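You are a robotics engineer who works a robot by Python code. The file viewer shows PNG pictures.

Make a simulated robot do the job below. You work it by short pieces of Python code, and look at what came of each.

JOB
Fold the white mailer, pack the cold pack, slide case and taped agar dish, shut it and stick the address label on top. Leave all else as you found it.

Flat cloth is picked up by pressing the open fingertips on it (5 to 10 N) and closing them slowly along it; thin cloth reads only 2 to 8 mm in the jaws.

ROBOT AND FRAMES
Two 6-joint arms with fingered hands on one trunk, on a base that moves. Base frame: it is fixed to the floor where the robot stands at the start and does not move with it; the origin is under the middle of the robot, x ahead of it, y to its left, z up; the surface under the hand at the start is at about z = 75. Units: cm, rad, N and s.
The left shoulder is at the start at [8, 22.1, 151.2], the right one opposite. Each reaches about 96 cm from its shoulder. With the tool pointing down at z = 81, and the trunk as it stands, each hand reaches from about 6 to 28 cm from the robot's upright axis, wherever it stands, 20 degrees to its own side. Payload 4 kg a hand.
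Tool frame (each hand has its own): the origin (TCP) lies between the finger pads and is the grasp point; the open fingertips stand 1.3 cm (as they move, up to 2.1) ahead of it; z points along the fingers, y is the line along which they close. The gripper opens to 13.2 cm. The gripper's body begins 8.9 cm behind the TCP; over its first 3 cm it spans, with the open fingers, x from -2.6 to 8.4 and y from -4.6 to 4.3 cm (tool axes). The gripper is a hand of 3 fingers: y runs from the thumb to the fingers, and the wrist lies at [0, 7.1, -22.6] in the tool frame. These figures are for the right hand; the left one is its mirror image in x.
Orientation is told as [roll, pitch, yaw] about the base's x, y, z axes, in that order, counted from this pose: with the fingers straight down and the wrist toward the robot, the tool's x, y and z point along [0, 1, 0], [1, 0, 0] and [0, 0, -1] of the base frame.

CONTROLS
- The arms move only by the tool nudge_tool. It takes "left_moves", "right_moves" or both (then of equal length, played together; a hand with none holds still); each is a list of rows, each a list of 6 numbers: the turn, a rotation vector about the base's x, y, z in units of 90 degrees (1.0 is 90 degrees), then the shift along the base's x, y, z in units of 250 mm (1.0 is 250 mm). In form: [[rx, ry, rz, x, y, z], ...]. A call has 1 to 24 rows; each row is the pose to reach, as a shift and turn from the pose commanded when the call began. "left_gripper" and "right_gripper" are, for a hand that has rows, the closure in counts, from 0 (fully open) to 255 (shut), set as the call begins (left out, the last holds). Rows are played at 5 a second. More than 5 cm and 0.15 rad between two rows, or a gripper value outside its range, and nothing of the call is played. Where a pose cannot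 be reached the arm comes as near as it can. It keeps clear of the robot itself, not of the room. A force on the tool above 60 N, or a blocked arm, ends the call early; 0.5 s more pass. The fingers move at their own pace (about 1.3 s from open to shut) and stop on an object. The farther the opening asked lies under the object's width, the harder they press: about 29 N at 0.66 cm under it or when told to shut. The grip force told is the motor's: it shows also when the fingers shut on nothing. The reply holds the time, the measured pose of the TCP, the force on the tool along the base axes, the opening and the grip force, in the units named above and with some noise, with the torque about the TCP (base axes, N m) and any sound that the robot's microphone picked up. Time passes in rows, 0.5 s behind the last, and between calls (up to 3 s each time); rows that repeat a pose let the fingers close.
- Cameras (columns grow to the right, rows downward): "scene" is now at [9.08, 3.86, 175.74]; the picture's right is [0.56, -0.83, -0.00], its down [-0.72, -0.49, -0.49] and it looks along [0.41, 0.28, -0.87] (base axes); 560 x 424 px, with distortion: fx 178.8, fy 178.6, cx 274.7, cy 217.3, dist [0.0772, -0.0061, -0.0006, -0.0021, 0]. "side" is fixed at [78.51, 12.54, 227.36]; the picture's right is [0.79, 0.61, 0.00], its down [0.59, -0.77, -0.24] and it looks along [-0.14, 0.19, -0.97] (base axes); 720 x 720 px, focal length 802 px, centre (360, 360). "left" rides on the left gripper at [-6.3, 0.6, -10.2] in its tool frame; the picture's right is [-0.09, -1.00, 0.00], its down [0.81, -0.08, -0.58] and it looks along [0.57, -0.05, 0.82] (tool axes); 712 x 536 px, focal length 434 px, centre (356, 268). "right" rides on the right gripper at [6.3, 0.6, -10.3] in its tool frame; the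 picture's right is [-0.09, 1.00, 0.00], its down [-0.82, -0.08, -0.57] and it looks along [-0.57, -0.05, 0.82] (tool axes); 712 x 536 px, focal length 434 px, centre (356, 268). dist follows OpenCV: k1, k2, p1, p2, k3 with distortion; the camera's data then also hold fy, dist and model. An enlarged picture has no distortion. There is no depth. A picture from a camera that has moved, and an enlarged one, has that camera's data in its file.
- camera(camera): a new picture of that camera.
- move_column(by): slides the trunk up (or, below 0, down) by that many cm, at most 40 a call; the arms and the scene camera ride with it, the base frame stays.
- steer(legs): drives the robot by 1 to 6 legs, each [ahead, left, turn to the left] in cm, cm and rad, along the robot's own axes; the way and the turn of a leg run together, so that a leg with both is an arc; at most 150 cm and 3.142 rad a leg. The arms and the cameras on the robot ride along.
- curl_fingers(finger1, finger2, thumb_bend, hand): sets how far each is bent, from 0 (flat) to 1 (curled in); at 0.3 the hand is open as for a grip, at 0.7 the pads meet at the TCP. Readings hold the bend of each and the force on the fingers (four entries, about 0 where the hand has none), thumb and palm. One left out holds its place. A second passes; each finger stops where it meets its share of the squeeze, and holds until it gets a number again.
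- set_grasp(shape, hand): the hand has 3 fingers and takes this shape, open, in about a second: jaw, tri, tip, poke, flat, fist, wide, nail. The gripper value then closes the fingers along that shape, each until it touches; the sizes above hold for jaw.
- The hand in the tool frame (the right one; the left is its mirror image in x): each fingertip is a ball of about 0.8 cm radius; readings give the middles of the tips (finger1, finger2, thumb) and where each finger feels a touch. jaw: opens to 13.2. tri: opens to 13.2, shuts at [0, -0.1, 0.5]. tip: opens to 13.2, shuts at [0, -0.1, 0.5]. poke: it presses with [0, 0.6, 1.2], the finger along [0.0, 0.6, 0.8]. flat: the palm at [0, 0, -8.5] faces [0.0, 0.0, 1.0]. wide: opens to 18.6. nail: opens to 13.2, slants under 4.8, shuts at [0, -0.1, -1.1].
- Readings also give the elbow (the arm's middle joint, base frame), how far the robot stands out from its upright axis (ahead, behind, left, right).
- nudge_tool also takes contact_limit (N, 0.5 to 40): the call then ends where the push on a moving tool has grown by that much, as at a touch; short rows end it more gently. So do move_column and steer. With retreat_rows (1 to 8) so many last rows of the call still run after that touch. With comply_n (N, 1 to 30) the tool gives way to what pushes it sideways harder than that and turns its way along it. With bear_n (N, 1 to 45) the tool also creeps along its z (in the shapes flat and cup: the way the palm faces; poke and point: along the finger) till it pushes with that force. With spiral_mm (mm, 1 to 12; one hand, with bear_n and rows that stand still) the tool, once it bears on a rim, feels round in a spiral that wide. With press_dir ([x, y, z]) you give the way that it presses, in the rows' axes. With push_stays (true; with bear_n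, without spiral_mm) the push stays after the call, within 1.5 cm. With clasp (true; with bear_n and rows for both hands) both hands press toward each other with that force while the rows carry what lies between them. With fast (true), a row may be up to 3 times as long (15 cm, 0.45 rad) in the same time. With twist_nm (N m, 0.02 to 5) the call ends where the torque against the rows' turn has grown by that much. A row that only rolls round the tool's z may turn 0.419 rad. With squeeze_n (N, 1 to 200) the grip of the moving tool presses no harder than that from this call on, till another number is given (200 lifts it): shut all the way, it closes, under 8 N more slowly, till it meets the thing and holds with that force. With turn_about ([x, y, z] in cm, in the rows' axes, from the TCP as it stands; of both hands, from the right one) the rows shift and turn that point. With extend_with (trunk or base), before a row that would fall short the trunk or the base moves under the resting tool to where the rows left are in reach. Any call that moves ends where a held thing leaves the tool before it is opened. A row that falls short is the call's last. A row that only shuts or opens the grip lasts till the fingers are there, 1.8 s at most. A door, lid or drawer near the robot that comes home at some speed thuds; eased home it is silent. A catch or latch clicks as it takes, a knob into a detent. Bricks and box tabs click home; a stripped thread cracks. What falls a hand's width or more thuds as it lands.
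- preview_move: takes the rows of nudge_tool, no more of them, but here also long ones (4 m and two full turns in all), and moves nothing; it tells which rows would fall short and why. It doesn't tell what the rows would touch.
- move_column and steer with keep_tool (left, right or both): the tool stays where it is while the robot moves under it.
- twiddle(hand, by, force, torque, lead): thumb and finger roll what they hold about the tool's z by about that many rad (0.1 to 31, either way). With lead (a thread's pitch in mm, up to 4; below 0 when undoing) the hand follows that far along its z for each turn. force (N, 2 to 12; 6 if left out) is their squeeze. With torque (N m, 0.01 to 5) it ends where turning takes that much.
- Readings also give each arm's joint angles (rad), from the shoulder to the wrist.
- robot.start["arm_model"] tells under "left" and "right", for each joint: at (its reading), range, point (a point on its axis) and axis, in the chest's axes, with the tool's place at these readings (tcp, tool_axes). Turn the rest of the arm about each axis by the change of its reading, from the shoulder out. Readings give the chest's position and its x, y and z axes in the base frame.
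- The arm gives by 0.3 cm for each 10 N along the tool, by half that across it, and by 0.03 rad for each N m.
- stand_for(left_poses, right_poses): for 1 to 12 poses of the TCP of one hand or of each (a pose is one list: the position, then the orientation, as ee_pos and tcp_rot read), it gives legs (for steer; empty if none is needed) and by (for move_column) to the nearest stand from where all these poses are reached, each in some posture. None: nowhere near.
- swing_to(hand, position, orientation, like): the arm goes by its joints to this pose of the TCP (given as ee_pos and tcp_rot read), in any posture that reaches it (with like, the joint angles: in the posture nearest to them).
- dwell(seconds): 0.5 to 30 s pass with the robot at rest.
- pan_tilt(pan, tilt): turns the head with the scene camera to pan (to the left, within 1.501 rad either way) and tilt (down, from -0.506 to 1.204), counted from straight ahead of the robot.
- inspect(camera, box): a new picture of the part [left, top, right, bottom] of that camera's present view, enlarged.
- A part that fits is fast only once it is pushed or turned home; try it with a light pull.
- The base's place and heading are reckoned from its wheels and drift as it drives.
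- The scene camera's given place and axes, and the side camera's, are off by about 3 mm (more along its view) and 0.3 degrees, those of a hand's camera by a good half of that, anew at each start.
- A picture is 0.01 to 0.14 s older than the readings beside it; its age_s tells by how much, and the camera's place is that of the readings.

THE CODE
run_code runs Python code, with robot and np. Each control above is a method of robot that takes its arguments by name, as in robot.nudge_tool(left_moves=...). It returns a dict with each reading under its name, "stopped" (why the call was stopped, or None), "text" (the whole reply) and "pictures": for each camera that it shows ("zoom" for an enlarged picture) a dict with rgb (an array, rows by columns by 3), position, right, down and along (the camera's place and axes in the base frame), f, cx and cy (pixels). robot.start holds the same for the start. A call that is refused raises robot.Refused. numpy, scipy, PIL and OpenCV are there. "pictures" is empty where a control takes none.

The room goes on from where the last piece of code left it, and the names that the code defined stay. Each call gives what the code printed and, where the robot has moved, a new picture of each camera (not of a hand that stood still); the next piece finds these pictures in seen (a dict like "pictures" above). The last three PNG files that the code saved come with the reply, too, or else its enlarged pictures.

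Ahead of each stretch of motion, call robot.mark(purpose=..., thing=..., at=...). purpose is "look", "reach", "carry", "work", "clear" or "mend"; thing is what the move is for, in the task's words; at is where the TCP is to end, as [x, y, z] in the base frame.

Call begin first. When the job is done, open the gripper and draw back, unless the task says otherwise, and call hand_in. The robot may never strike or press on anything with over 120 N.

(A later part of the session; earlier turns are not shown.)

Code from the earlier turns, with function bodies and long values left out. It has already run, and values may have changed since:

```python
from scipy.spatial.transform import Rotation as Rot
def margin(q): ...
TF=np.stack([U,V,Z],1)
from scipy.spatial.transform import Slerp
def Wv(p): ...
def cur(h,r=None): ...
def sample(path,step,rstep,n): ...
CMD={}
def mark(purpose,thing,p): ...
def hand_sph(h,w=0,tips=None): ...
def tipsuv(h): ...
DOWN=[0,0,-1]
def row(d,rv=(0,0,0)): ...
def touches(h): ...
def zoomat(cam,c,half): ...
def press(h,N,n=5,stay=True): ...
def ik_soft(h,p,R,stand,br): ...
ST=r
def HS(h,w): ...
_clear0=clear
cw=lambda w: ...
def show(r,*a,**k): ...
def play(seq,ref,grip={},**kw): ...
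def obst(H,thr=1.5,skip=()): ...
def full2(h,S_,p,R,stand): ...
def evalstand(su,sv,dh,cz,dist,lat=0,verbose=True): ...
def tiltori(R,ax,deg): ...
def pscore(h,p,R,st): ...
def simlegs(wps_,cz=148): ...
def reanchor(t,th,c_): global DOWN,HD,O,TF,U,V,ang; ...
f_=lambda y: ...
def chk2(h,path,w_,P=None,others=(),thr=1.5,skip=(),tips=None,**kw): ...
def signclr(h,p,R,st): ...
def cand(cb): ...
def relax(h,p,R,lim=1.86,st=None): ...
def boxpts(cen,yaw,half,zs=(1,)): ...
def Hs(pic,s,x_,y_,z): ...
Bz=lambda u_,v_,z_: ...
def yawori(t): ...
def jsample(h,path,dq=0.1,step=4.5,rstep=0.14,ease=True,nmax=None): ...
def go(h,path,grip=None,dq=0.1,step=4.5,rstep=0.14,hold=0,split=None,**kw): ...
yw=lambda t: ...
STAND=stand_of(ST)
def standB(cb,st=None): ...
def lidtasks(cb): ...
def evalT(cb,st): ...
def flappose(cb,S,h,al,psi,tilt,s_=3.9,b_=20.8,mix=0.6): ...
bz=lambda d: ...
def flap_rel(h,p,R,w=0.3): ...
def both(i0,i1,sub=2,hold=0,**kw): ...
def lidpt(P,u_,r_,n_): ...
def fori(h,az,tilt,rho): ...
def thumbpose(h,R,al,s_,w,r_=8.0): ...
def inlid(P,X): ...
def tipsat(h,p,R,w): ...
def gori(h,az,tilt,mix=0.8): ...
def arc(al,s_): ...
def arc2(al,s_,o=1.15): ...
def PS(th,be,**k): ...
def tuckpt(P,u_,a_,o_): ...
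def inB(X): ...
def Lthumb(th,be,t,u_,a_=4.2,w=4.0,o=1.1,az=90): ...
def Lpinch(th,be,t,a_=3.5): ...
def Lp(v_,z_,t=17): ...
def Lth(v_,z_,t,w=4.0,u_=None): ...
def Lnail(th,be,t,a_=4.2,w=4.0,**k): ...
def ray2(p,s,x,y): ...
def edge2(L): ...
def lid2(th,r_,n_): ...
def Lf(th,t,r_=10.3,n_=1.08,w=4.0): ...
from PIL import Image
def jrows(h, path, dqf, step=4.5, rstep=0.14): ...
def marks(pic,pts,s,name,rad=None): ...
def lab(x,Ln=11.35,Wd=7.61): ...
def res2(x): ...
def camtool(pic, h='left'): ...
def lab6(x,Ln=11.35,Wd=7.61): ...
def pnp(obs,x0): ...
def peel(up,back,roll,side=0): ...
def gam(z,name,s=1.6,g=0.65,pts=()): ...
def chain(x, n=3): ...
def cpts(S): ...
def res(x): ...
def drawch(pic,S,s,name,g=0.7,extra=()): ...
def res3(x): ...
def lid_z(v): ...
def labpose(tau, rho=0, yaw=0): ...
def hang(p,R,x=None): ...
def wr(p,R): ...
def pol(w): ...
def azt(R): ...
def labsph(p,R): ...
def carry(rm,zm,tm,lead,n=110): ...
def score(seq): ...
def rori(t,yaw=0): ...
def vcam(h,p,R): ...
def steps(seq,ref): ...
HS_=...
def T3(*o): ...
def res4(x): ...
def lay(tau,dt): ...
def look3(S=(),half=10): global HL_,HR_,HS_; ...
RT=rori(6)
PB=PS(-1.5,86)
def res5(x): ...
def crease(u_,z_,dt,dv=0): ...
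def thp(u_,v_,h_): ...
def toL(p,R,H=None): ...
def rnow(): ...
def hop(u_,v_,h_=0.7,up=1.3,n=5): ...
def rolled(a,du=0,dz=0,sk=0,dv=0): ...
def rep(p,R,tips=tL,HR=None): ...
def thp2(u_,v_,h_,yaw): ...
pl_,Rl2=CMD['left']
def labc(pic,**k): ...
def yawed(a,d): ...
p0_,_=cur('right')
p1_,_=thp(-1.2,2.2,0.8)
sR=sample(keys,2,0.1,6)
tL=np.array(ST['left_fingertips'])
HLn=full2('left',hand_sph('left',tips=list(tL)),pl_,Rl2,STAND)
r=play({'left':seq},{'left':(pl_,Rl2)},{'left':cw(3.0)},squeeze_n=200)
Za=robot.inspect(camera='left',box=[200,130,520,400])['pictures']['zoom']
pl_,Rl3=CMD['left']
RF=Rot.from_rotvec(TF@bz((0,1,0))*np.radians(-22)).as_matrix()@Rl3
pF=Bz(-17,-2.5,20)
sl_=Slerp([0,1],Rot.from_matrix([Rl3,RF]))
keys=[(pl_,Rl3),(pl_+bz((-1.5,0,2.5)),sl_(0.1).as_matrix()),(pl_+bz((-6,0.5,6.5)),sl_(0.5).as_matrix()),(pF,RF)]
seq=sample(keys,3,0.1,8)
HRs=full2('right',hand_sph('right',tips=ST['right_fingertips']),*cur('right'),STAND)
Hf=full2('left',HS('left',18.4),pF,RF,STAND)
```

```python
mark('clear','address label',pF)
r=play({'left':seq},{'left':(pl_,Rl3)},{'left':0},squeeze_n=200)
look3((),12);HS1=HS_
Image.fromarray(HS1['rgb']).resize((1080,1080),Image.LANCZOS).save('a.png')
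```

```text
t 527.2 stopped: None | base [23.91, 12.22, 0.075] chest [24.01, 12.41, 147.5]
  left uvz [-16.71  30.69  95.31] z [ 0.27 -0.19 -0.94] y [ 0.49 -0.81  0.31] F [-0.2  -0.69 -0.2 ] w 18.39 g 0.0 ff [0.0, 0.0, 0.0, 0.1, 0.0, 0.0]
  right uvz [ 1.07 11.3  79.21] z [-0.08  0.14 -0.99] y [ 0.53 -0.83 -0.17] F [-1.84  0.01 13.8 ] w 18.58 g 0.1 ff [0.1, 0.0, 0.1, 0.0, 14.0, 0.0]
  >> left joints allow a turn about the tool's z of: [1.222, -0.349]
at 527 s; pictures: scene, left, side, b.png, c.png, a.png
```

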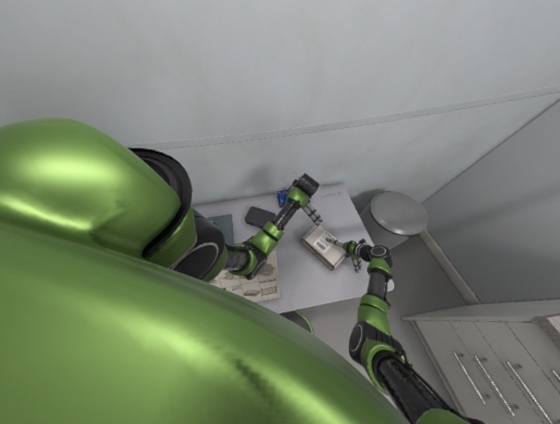

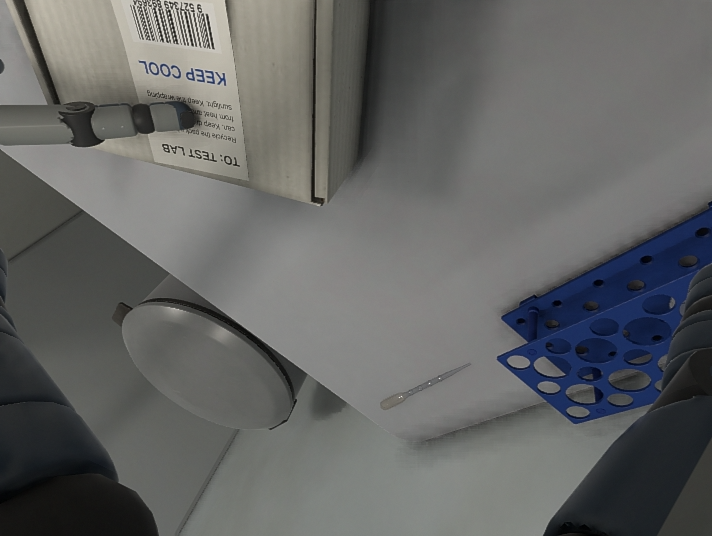

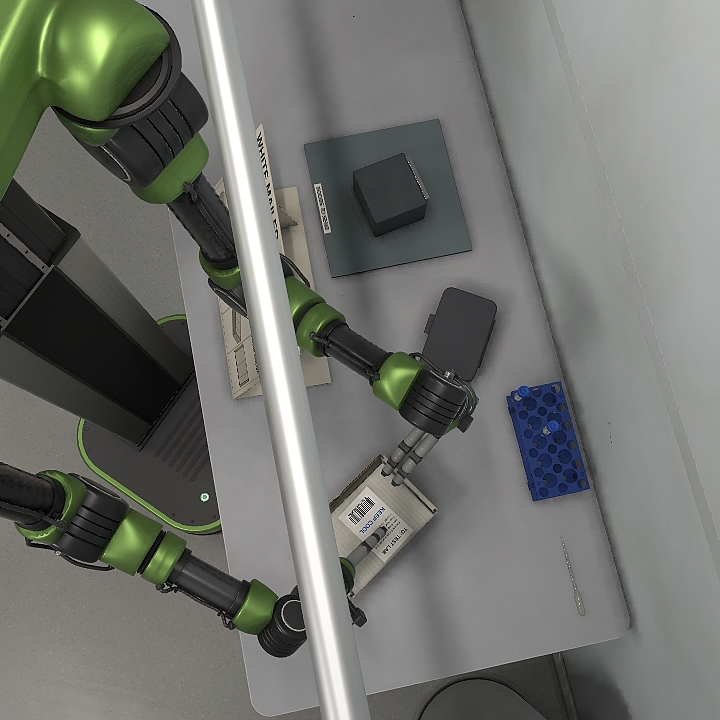

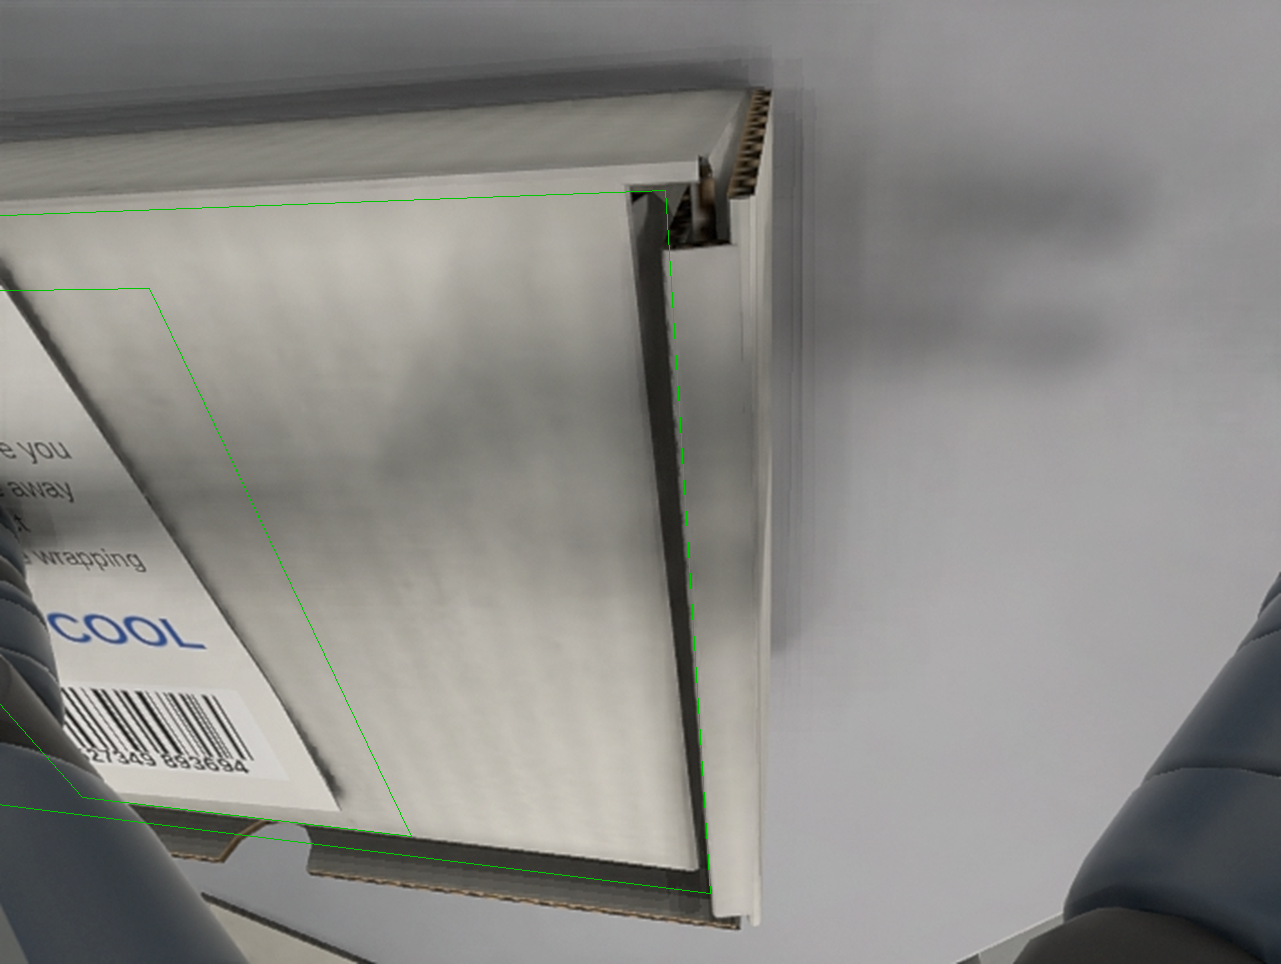

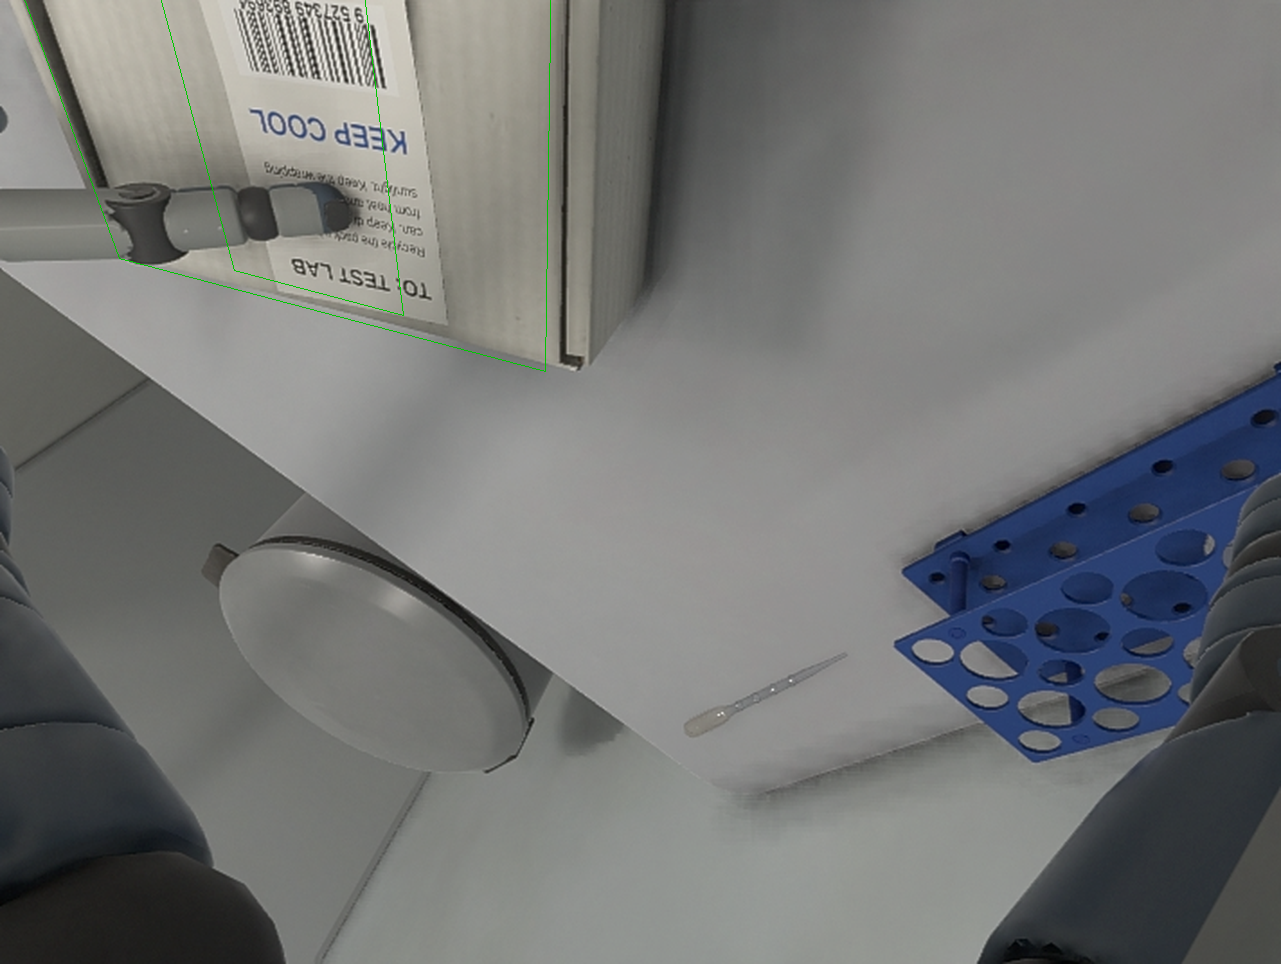

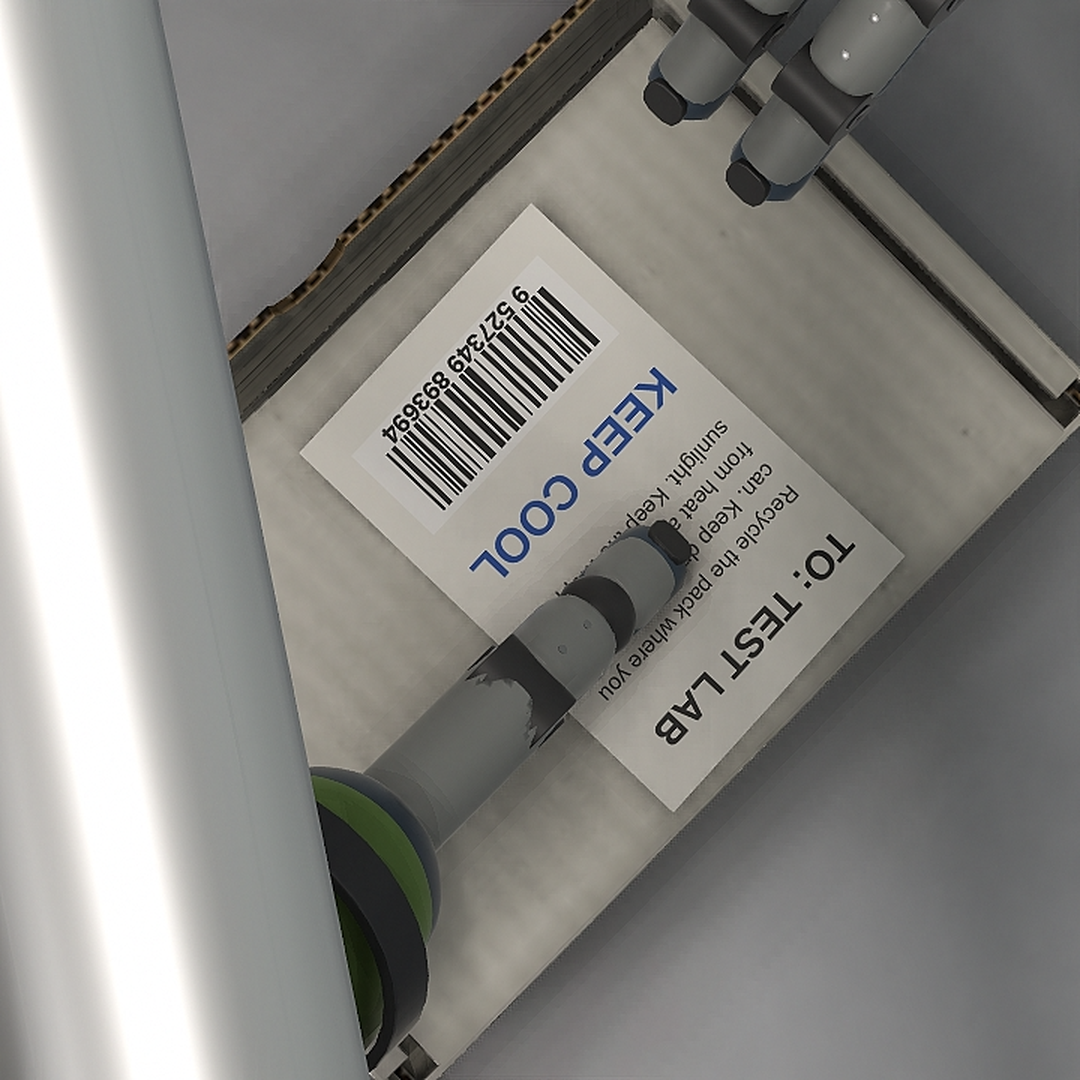

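```python
import inspect as _insp
import dis, types
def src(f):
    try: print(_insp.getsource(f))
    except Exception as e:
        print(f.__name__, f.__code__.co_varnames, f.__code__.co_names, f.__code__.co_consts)
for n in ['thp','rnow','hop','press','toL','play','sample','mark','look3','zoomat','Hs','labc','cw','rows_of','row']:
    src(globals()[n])
look3((),12)
```

```text
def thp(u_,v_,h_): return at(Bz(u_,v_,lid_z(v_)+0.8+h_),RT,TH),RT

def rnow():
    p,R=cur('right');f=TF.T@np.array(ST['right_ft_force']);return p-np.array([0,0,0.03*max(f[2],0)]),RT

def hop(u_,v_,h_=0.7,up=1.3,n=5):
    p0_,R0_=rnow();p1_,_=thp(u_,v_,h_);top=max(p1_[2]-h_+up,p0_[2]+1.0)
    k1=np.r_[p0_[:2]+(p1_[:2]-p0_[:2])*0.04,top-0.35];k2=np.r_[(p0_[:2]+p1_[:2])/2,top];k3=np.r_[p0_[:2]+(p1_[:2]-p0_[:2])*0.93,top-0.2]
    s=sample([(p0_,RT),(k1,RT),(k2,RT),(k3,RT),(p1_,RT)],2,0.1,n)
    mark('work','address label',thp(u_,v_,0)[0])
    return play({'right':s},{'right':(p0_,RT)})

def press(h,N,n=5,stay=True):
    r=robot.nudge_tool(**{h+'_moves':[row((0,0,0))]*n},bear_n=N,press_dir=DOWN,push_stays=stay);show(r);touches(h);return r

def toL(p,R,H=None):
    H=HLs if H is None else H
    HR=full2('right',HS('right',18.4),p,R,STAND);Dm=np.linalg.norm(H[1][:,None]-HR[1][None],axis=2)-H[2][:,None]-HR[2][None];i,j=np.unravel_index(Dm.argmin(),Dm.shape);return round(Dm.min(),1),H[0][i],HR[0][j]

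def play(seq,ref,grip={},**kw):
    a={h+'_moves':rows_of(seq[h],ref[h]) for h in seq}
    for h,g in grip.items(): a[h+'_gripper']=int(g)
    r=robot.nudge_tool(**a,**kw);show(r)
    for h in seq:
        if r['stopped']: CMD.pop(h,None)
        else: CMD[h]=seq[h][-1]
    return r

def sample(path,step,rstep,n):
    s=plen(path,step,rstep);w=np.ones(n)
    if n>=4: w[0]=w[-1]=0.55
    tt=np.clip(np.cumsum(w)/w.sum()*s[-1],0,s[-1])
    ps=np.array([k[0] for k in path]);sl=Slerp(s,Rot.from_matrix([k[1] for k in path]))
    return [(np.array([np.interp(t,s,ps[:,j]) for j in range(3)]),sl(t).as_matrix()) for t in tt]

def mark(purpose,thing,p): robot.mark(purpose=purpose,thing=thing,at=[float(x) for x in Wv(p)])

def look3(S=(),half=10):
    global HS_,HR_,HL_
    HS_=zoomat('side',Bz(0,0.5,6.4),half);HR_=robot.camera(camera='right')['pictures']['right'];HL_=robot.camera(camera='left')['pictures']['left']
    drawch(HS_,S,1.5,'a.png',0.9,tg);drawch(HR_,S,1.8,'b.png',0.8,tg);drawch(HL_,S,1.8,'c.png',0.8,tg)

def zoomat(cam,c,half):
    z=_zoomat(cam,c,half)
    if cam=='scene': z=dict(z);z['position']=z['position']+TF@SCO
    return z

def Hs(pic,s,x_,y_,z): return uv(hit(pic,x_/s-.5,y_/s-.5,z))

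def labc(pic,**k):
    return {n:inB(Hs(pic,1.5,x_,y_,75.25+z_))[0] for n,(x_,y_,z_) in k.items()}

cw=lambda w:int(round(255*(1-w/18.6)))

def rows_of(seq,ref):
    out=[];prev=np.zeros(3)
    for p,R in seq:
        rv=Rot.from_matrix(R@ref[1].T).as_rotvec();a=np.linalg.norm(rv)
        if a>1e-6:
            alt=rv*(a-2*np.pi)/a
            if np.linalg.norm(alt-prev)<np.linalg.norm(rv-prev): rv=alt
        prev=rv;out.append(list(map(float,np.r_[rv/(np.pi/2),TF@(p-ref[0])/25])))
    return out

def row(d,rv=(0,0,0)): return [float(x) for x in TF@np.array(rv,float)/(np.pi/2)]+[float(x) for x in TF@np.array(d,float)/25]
at 527 s; pictures: a.png, b.png, c.png
```

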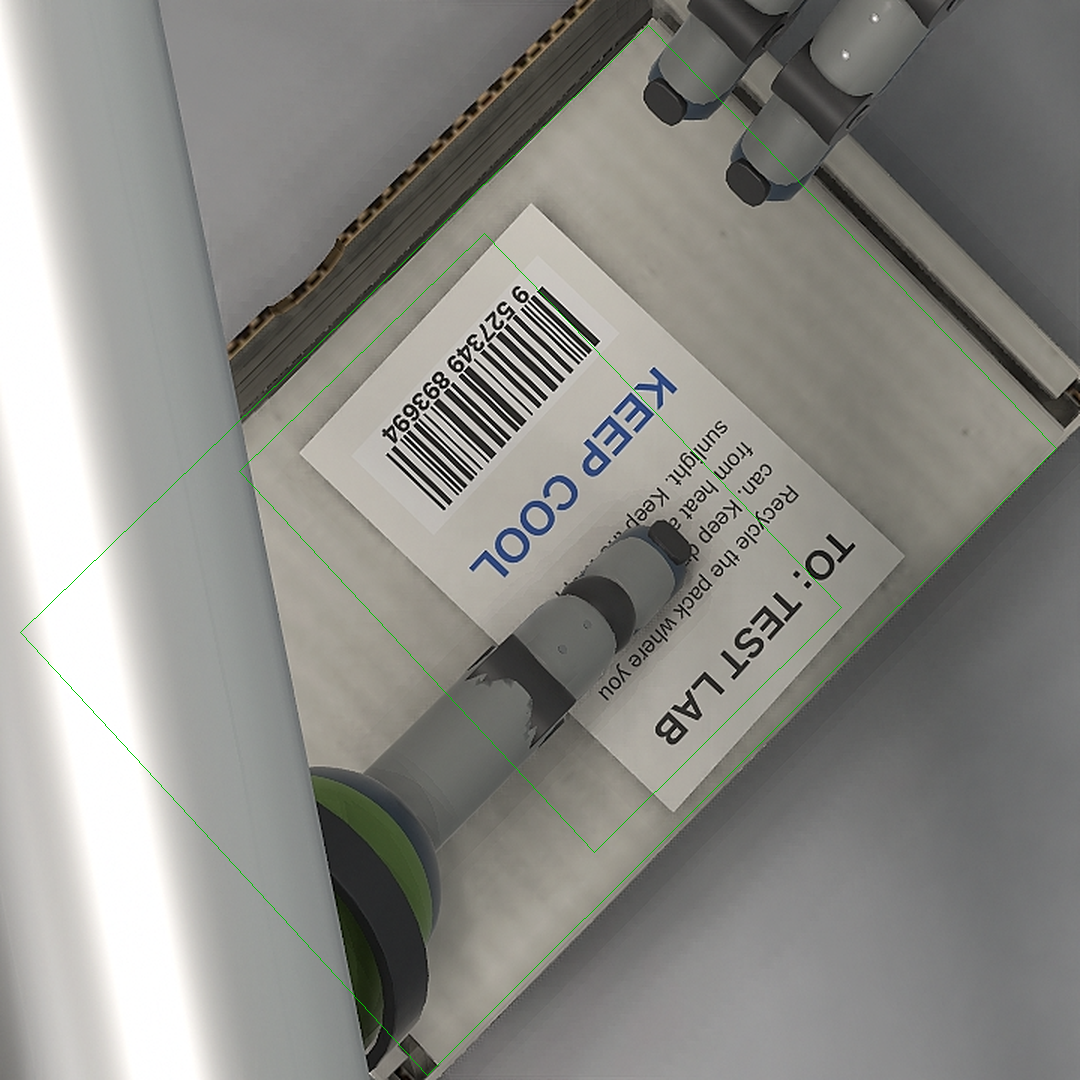

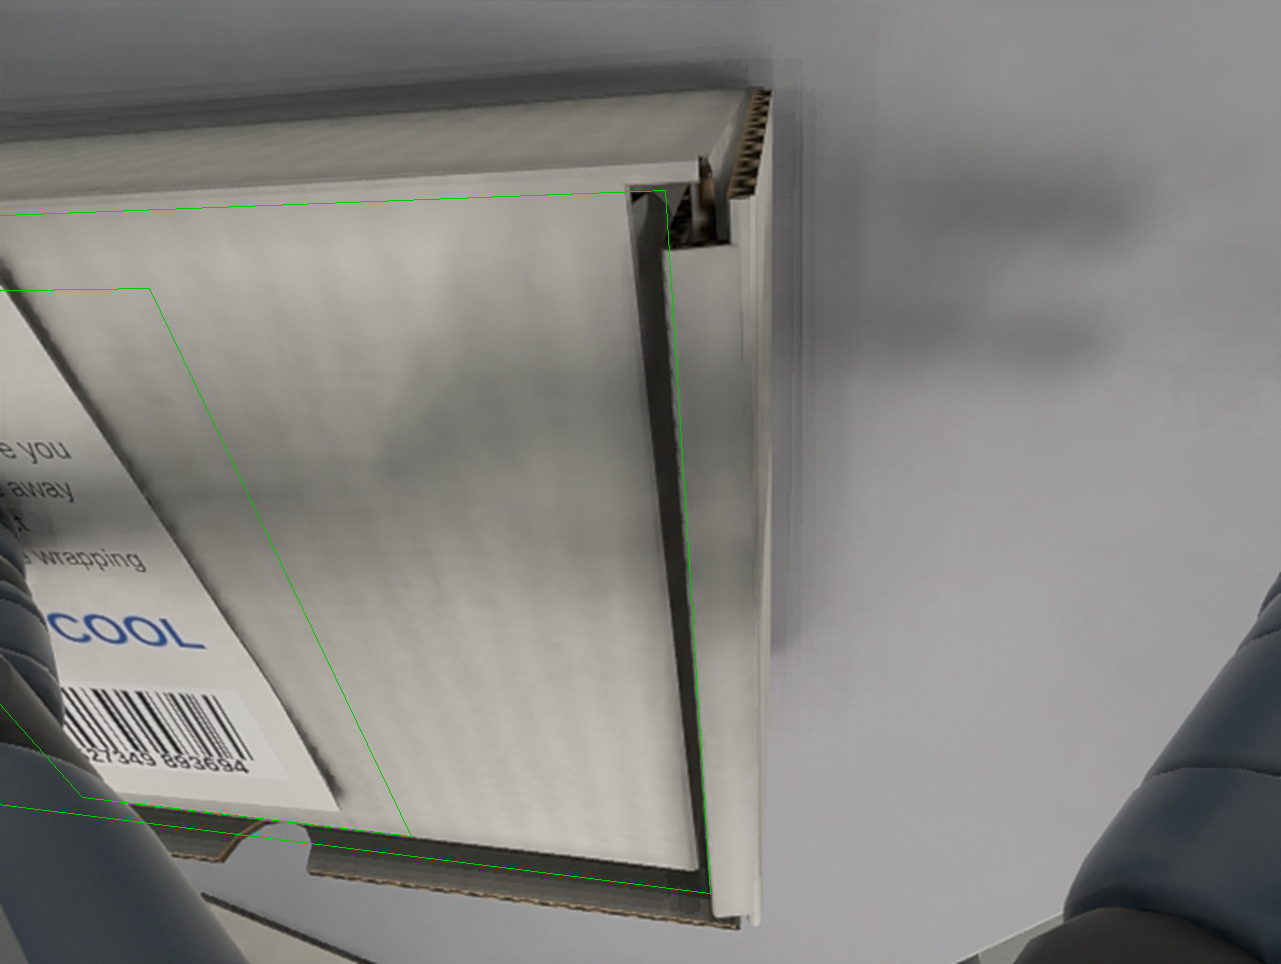

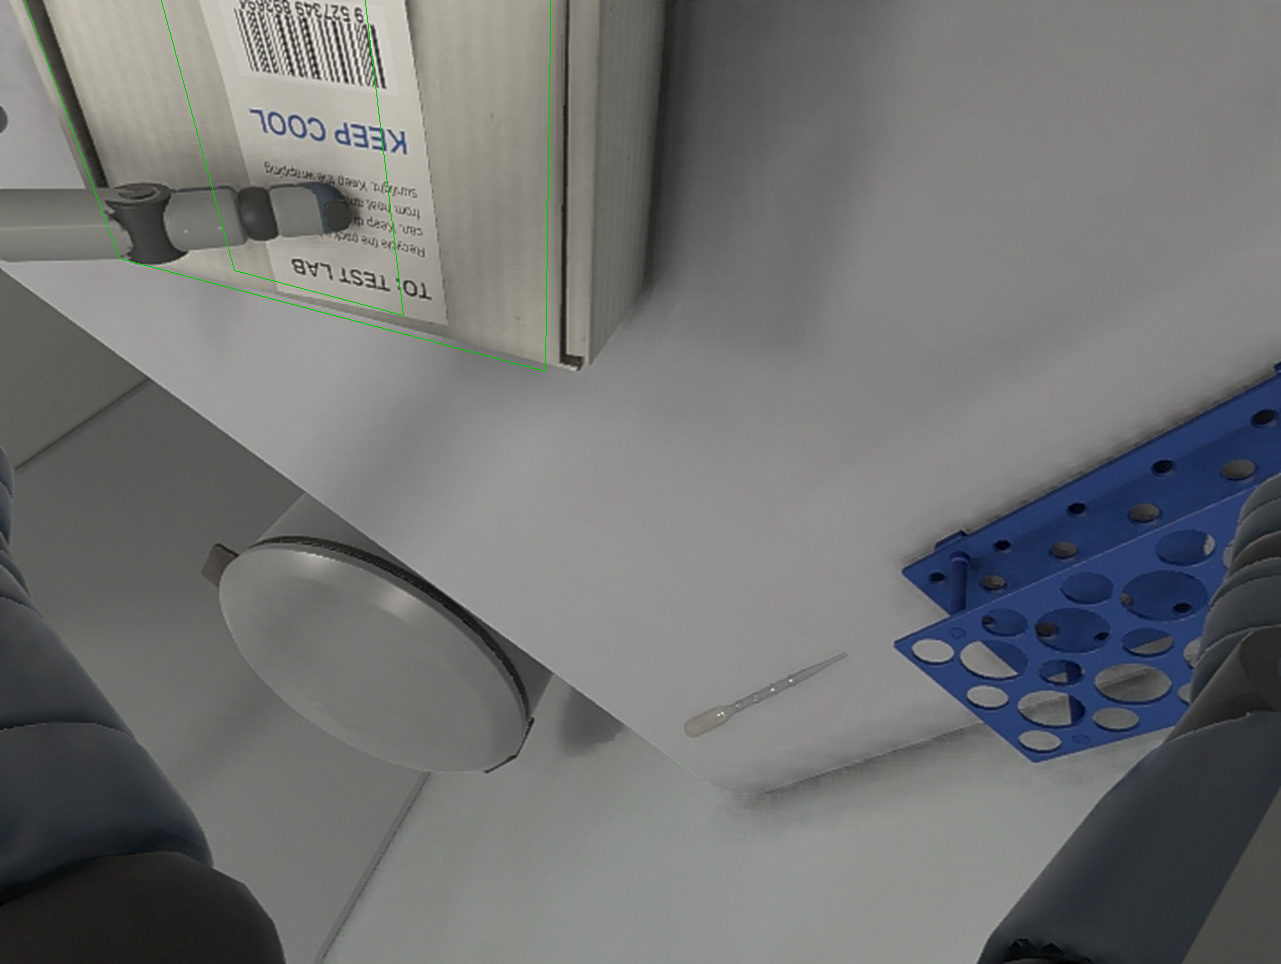

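```python
d=bz((1.2,-0.3,0))
print(d, ST['right_ft_force'])
p0,_=cur('right')
mark('work','address label',p0+d+np.array([0,0,0.6]))
rows=[row((0,0,0))]*3+[row(d*k) for k in (0.2,0.45,0.7,0.9,1.0,1.0)]
r=robot.nudge_tool(right_moves=rows,bear_n=2.5,press_dir=DOWN,push_stays=True);show(r);touches('right')
HS2=zoomat('side',Bz(0,0.5,6.4),12)
from PIL import Image
a=HS1['rgb'].astype(float);b=HS2['rgb'].astype(float)
Image.fromarray(np.dstack([a.mean(2),b.mean(2),b.mean(2)]).astype('uint8')).resize((1080,1080)).save('a.png')
Image.fromarray(HS2['rgb']).resize((1080,1080)).save('b.png')
```

```text
[ 0.38 -1.18  0.  ] [-1.4, 1.2, 13.8]
t 529.5 stopped: None | base [23.91, 12.22, 0.075] chest [24.19, 12.42, 147.56]
  left uvz [-16.68  30.72  95.29] z [ 0.27 -0.19 -0.94] y [ 0.49 -0.81  0.31] F [-0.16 -0.27 -0.7 ] w 18.39 g 0.0 ff [0.0, 0.0, 0.1, 0.1, 0.0, 0.1]
  right uvz [ 1.38  9.99 79.57] z [-0.07  0.11 -0.99] y [ 0.52 -0.84 -0.13] F [0.17 1.19 2.4 ] w 18.62 g 0.2 ff [0.0, 0.0, 0.0, 0.0, 2.5, 0.1]
  >> right joints allow a turn about the tool's z of: [1.047, -5.061]
   touch right [  0.04 -10.21  -0.76] rel [0.04 0.09 0.73] 0.74 at [-3.89 18.53 81.61]
at 530 s; pictures: scene, right, side, a.png, b.png
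```

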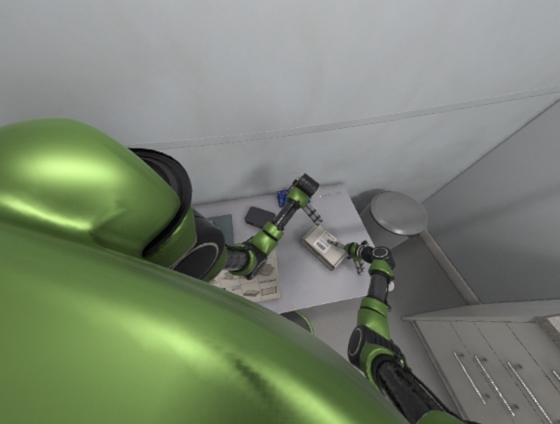

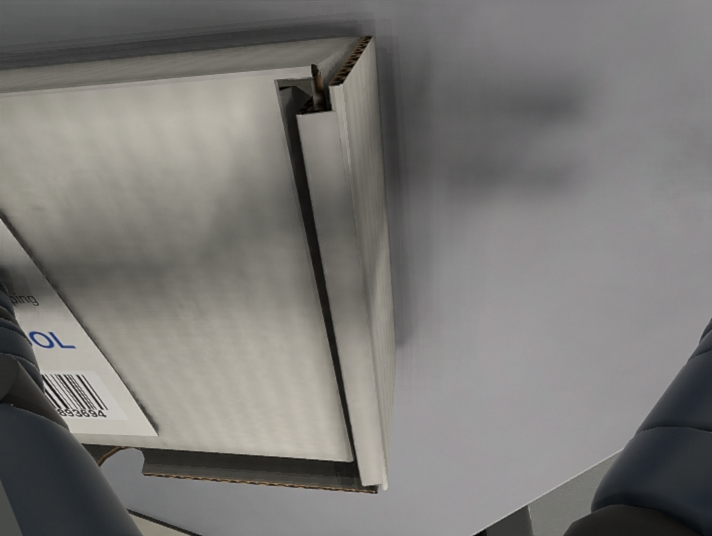

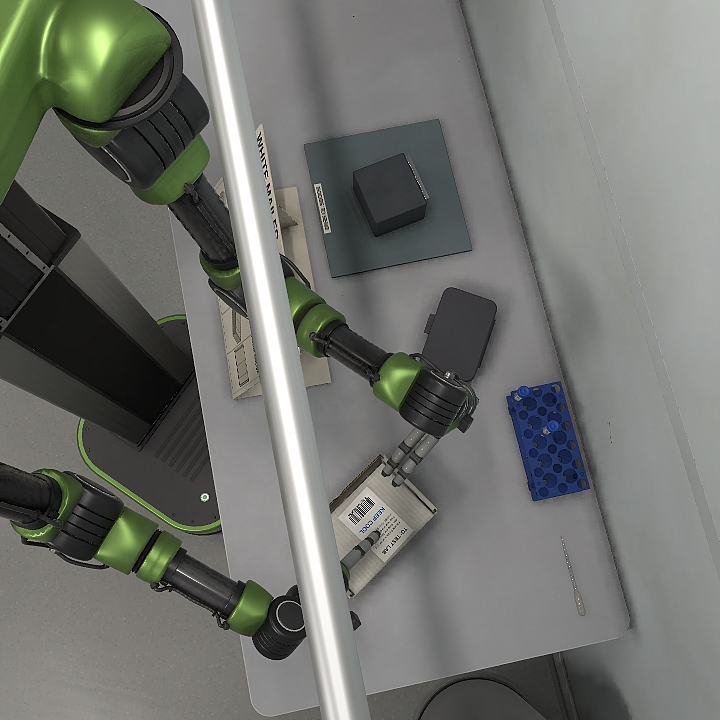

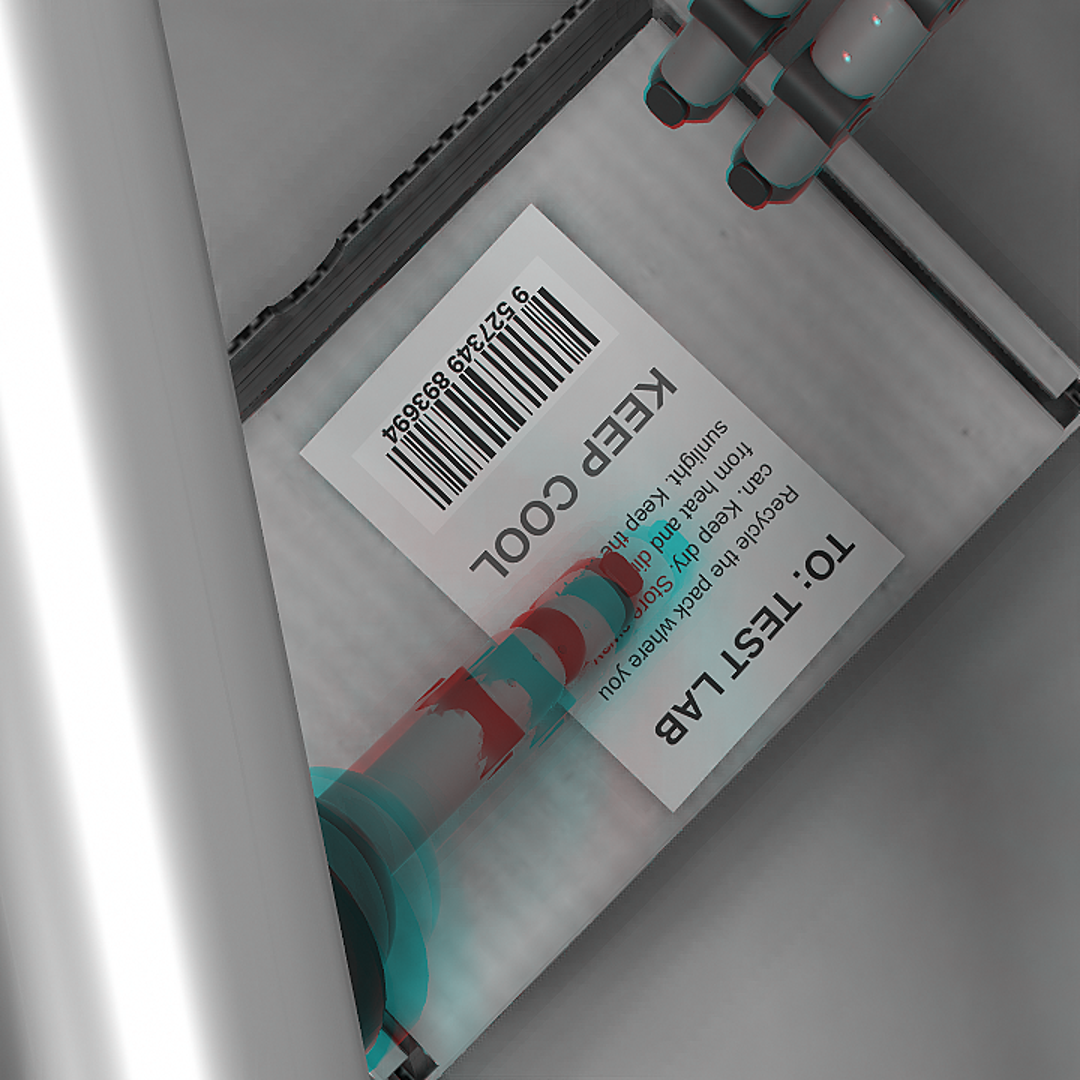

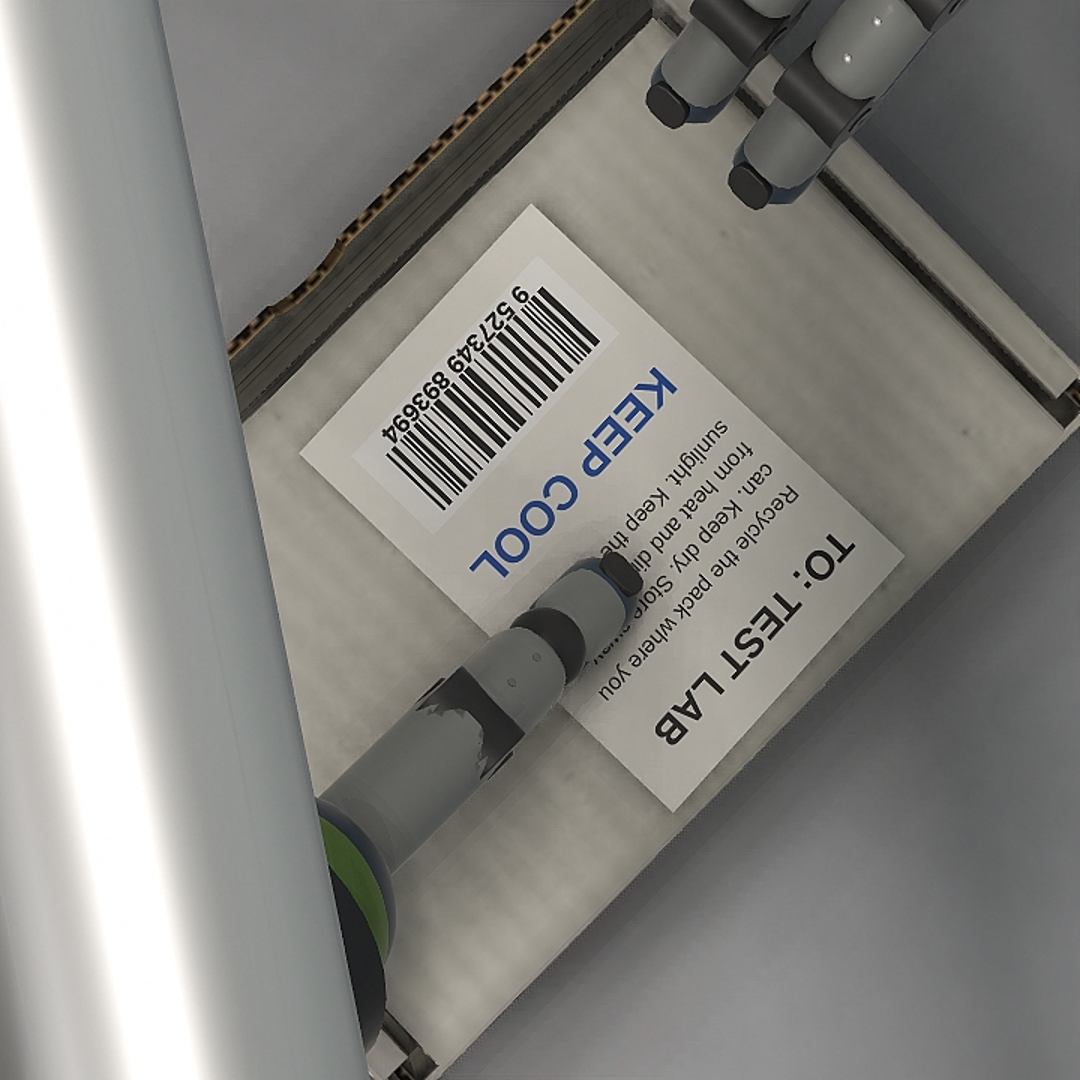

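```python
print(inB(np.array([-3.89,18.53,81.61])))
print([lid_z(v) for v in (-4,0,4)])
c0=np.array([-1.5,0.85]);a3=np.radians(3);R3=np.array([[np.cos(a3),-np.sin(a3)],[np.sin(a3),np.cos(a3)]])
Lp=lambda x,y:c0+R3@np.array([x,y])
loop=[Lp(2.5,4.0),Lp(-2.5,4.0),Lp(-2.5,0),Lp(-2.5,-4.0),Lp(2.5,-4.0),Lp(2.5,0),Lp(0,0)]
pl,Rl=cur('left')
HLn=full2('left',HS('left',18.4),pl,Rl,STAND)
for q in loop:
    p,R=thp(q[0],q[1],0)
    print(q.round(2),p.round(2),toL(p,R,HLn))
print(cur('right')[0],thp(0.1,2.1,0)[0])
```

```text
[[-0.07  2.15  6.36]]
[np.float64(6.266153846153846), np.float64(6.358461538461538), np.float64(6.450769230769231)]
[0.79 4.98] [ 4.32 10.74 80.03] (np.float64(17.0), 'f2tip', 'th')
[-4.21  4.71] [ 1.47 14.84 80.03] (np.float64(13.1), 'f2tip', 'palm')
[-4.    0.72] [-1.82 12.56 79.94] (np.float64(12.4), 'f2tip', 'palm')
[-3.79 -3.28] [-5.1  10.28 79.84] (np.float64(12.2), 'f1tip', 'palm')
[ 1.21 -3.01] [-2.25  6.18 79.85] (np.float64(16.1), 'f1tip', 'th')
[1.   0.98] [ 1.03  8.46 79.94] (np.float64(16.3), 'f2tip', 'th')
[-1.5   0.85] [-0.39 10.51 79.94] (np.float64(14.5), 'f2tip', 'palm')
[ 1.38  9.99 79.57] [ 1.51  9.81 79.97]
at 530 s; pictures: none, as the robot has not moved
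```

```python
def wipe(pts,N,n=24):
    p0,_=cur('right')
    P=[thp(q[0],q[1],0)[0] for q in pts]
    s=sample([(p,RT) for p in P],2,0.1,n)
    rows=[row(p-P[0]) for p,_ in s]
    mark('work','address label',P[-1])
    r=robot.nudge_tool(right_moves=rows,bear_n=N,press_dir=DOWN,push_stays=True);show(r);touches('right');return r
r=wipe([np.array([-0.05,2.15]),loop[0],loop[1],loop[2]],8,22)
HS3=zoomat('side',Bz(0,0.5,6.4),12)
a=HS1['rgb'].astype(float);b=HS3['rgb'].astype(float)
Image.fromarray(np.dstack([a.mean(2),b.mean(2),b.mean(2)]).astype('uint8')).resize((1080,1080)).save('a.png')
```

```text
t 534.4 stopped: None | base [23.91, 12.22, 0.075] chest [24.16, 12.43, 147.57]
  left uvz [-16.69  30.72  95.28] z [ 0.27 -0.19 -0.94] y [ 0.49 -0.81  0.31] F [-0.6  -0.38 -0.1 ] w 18.39 g 0.1 ff [0.0, 0.0, 0.0, 0.0, 0.0, 0.0]
  right uvz [-1.81 12.76 79.46] z [-0.07  0.13 -0.99] y [ 0.52 -0.84 -0.15] F [2.43 2.85 8.7 ] w 18.51 g 0.1 ff [0.0, 0.0, 0.0, 0.0, 9.0, 0.1]
  >> right joints allow a turn about the tool's z of: [0.873, -5.061]
   touch right [  0.05 -10.15  -0.76] rel [-0.02  0.05  0.72] 0.72 at [-6.94 21.25 81.7 ]
at 534 s; pictures: scene, right, side, a.png
```

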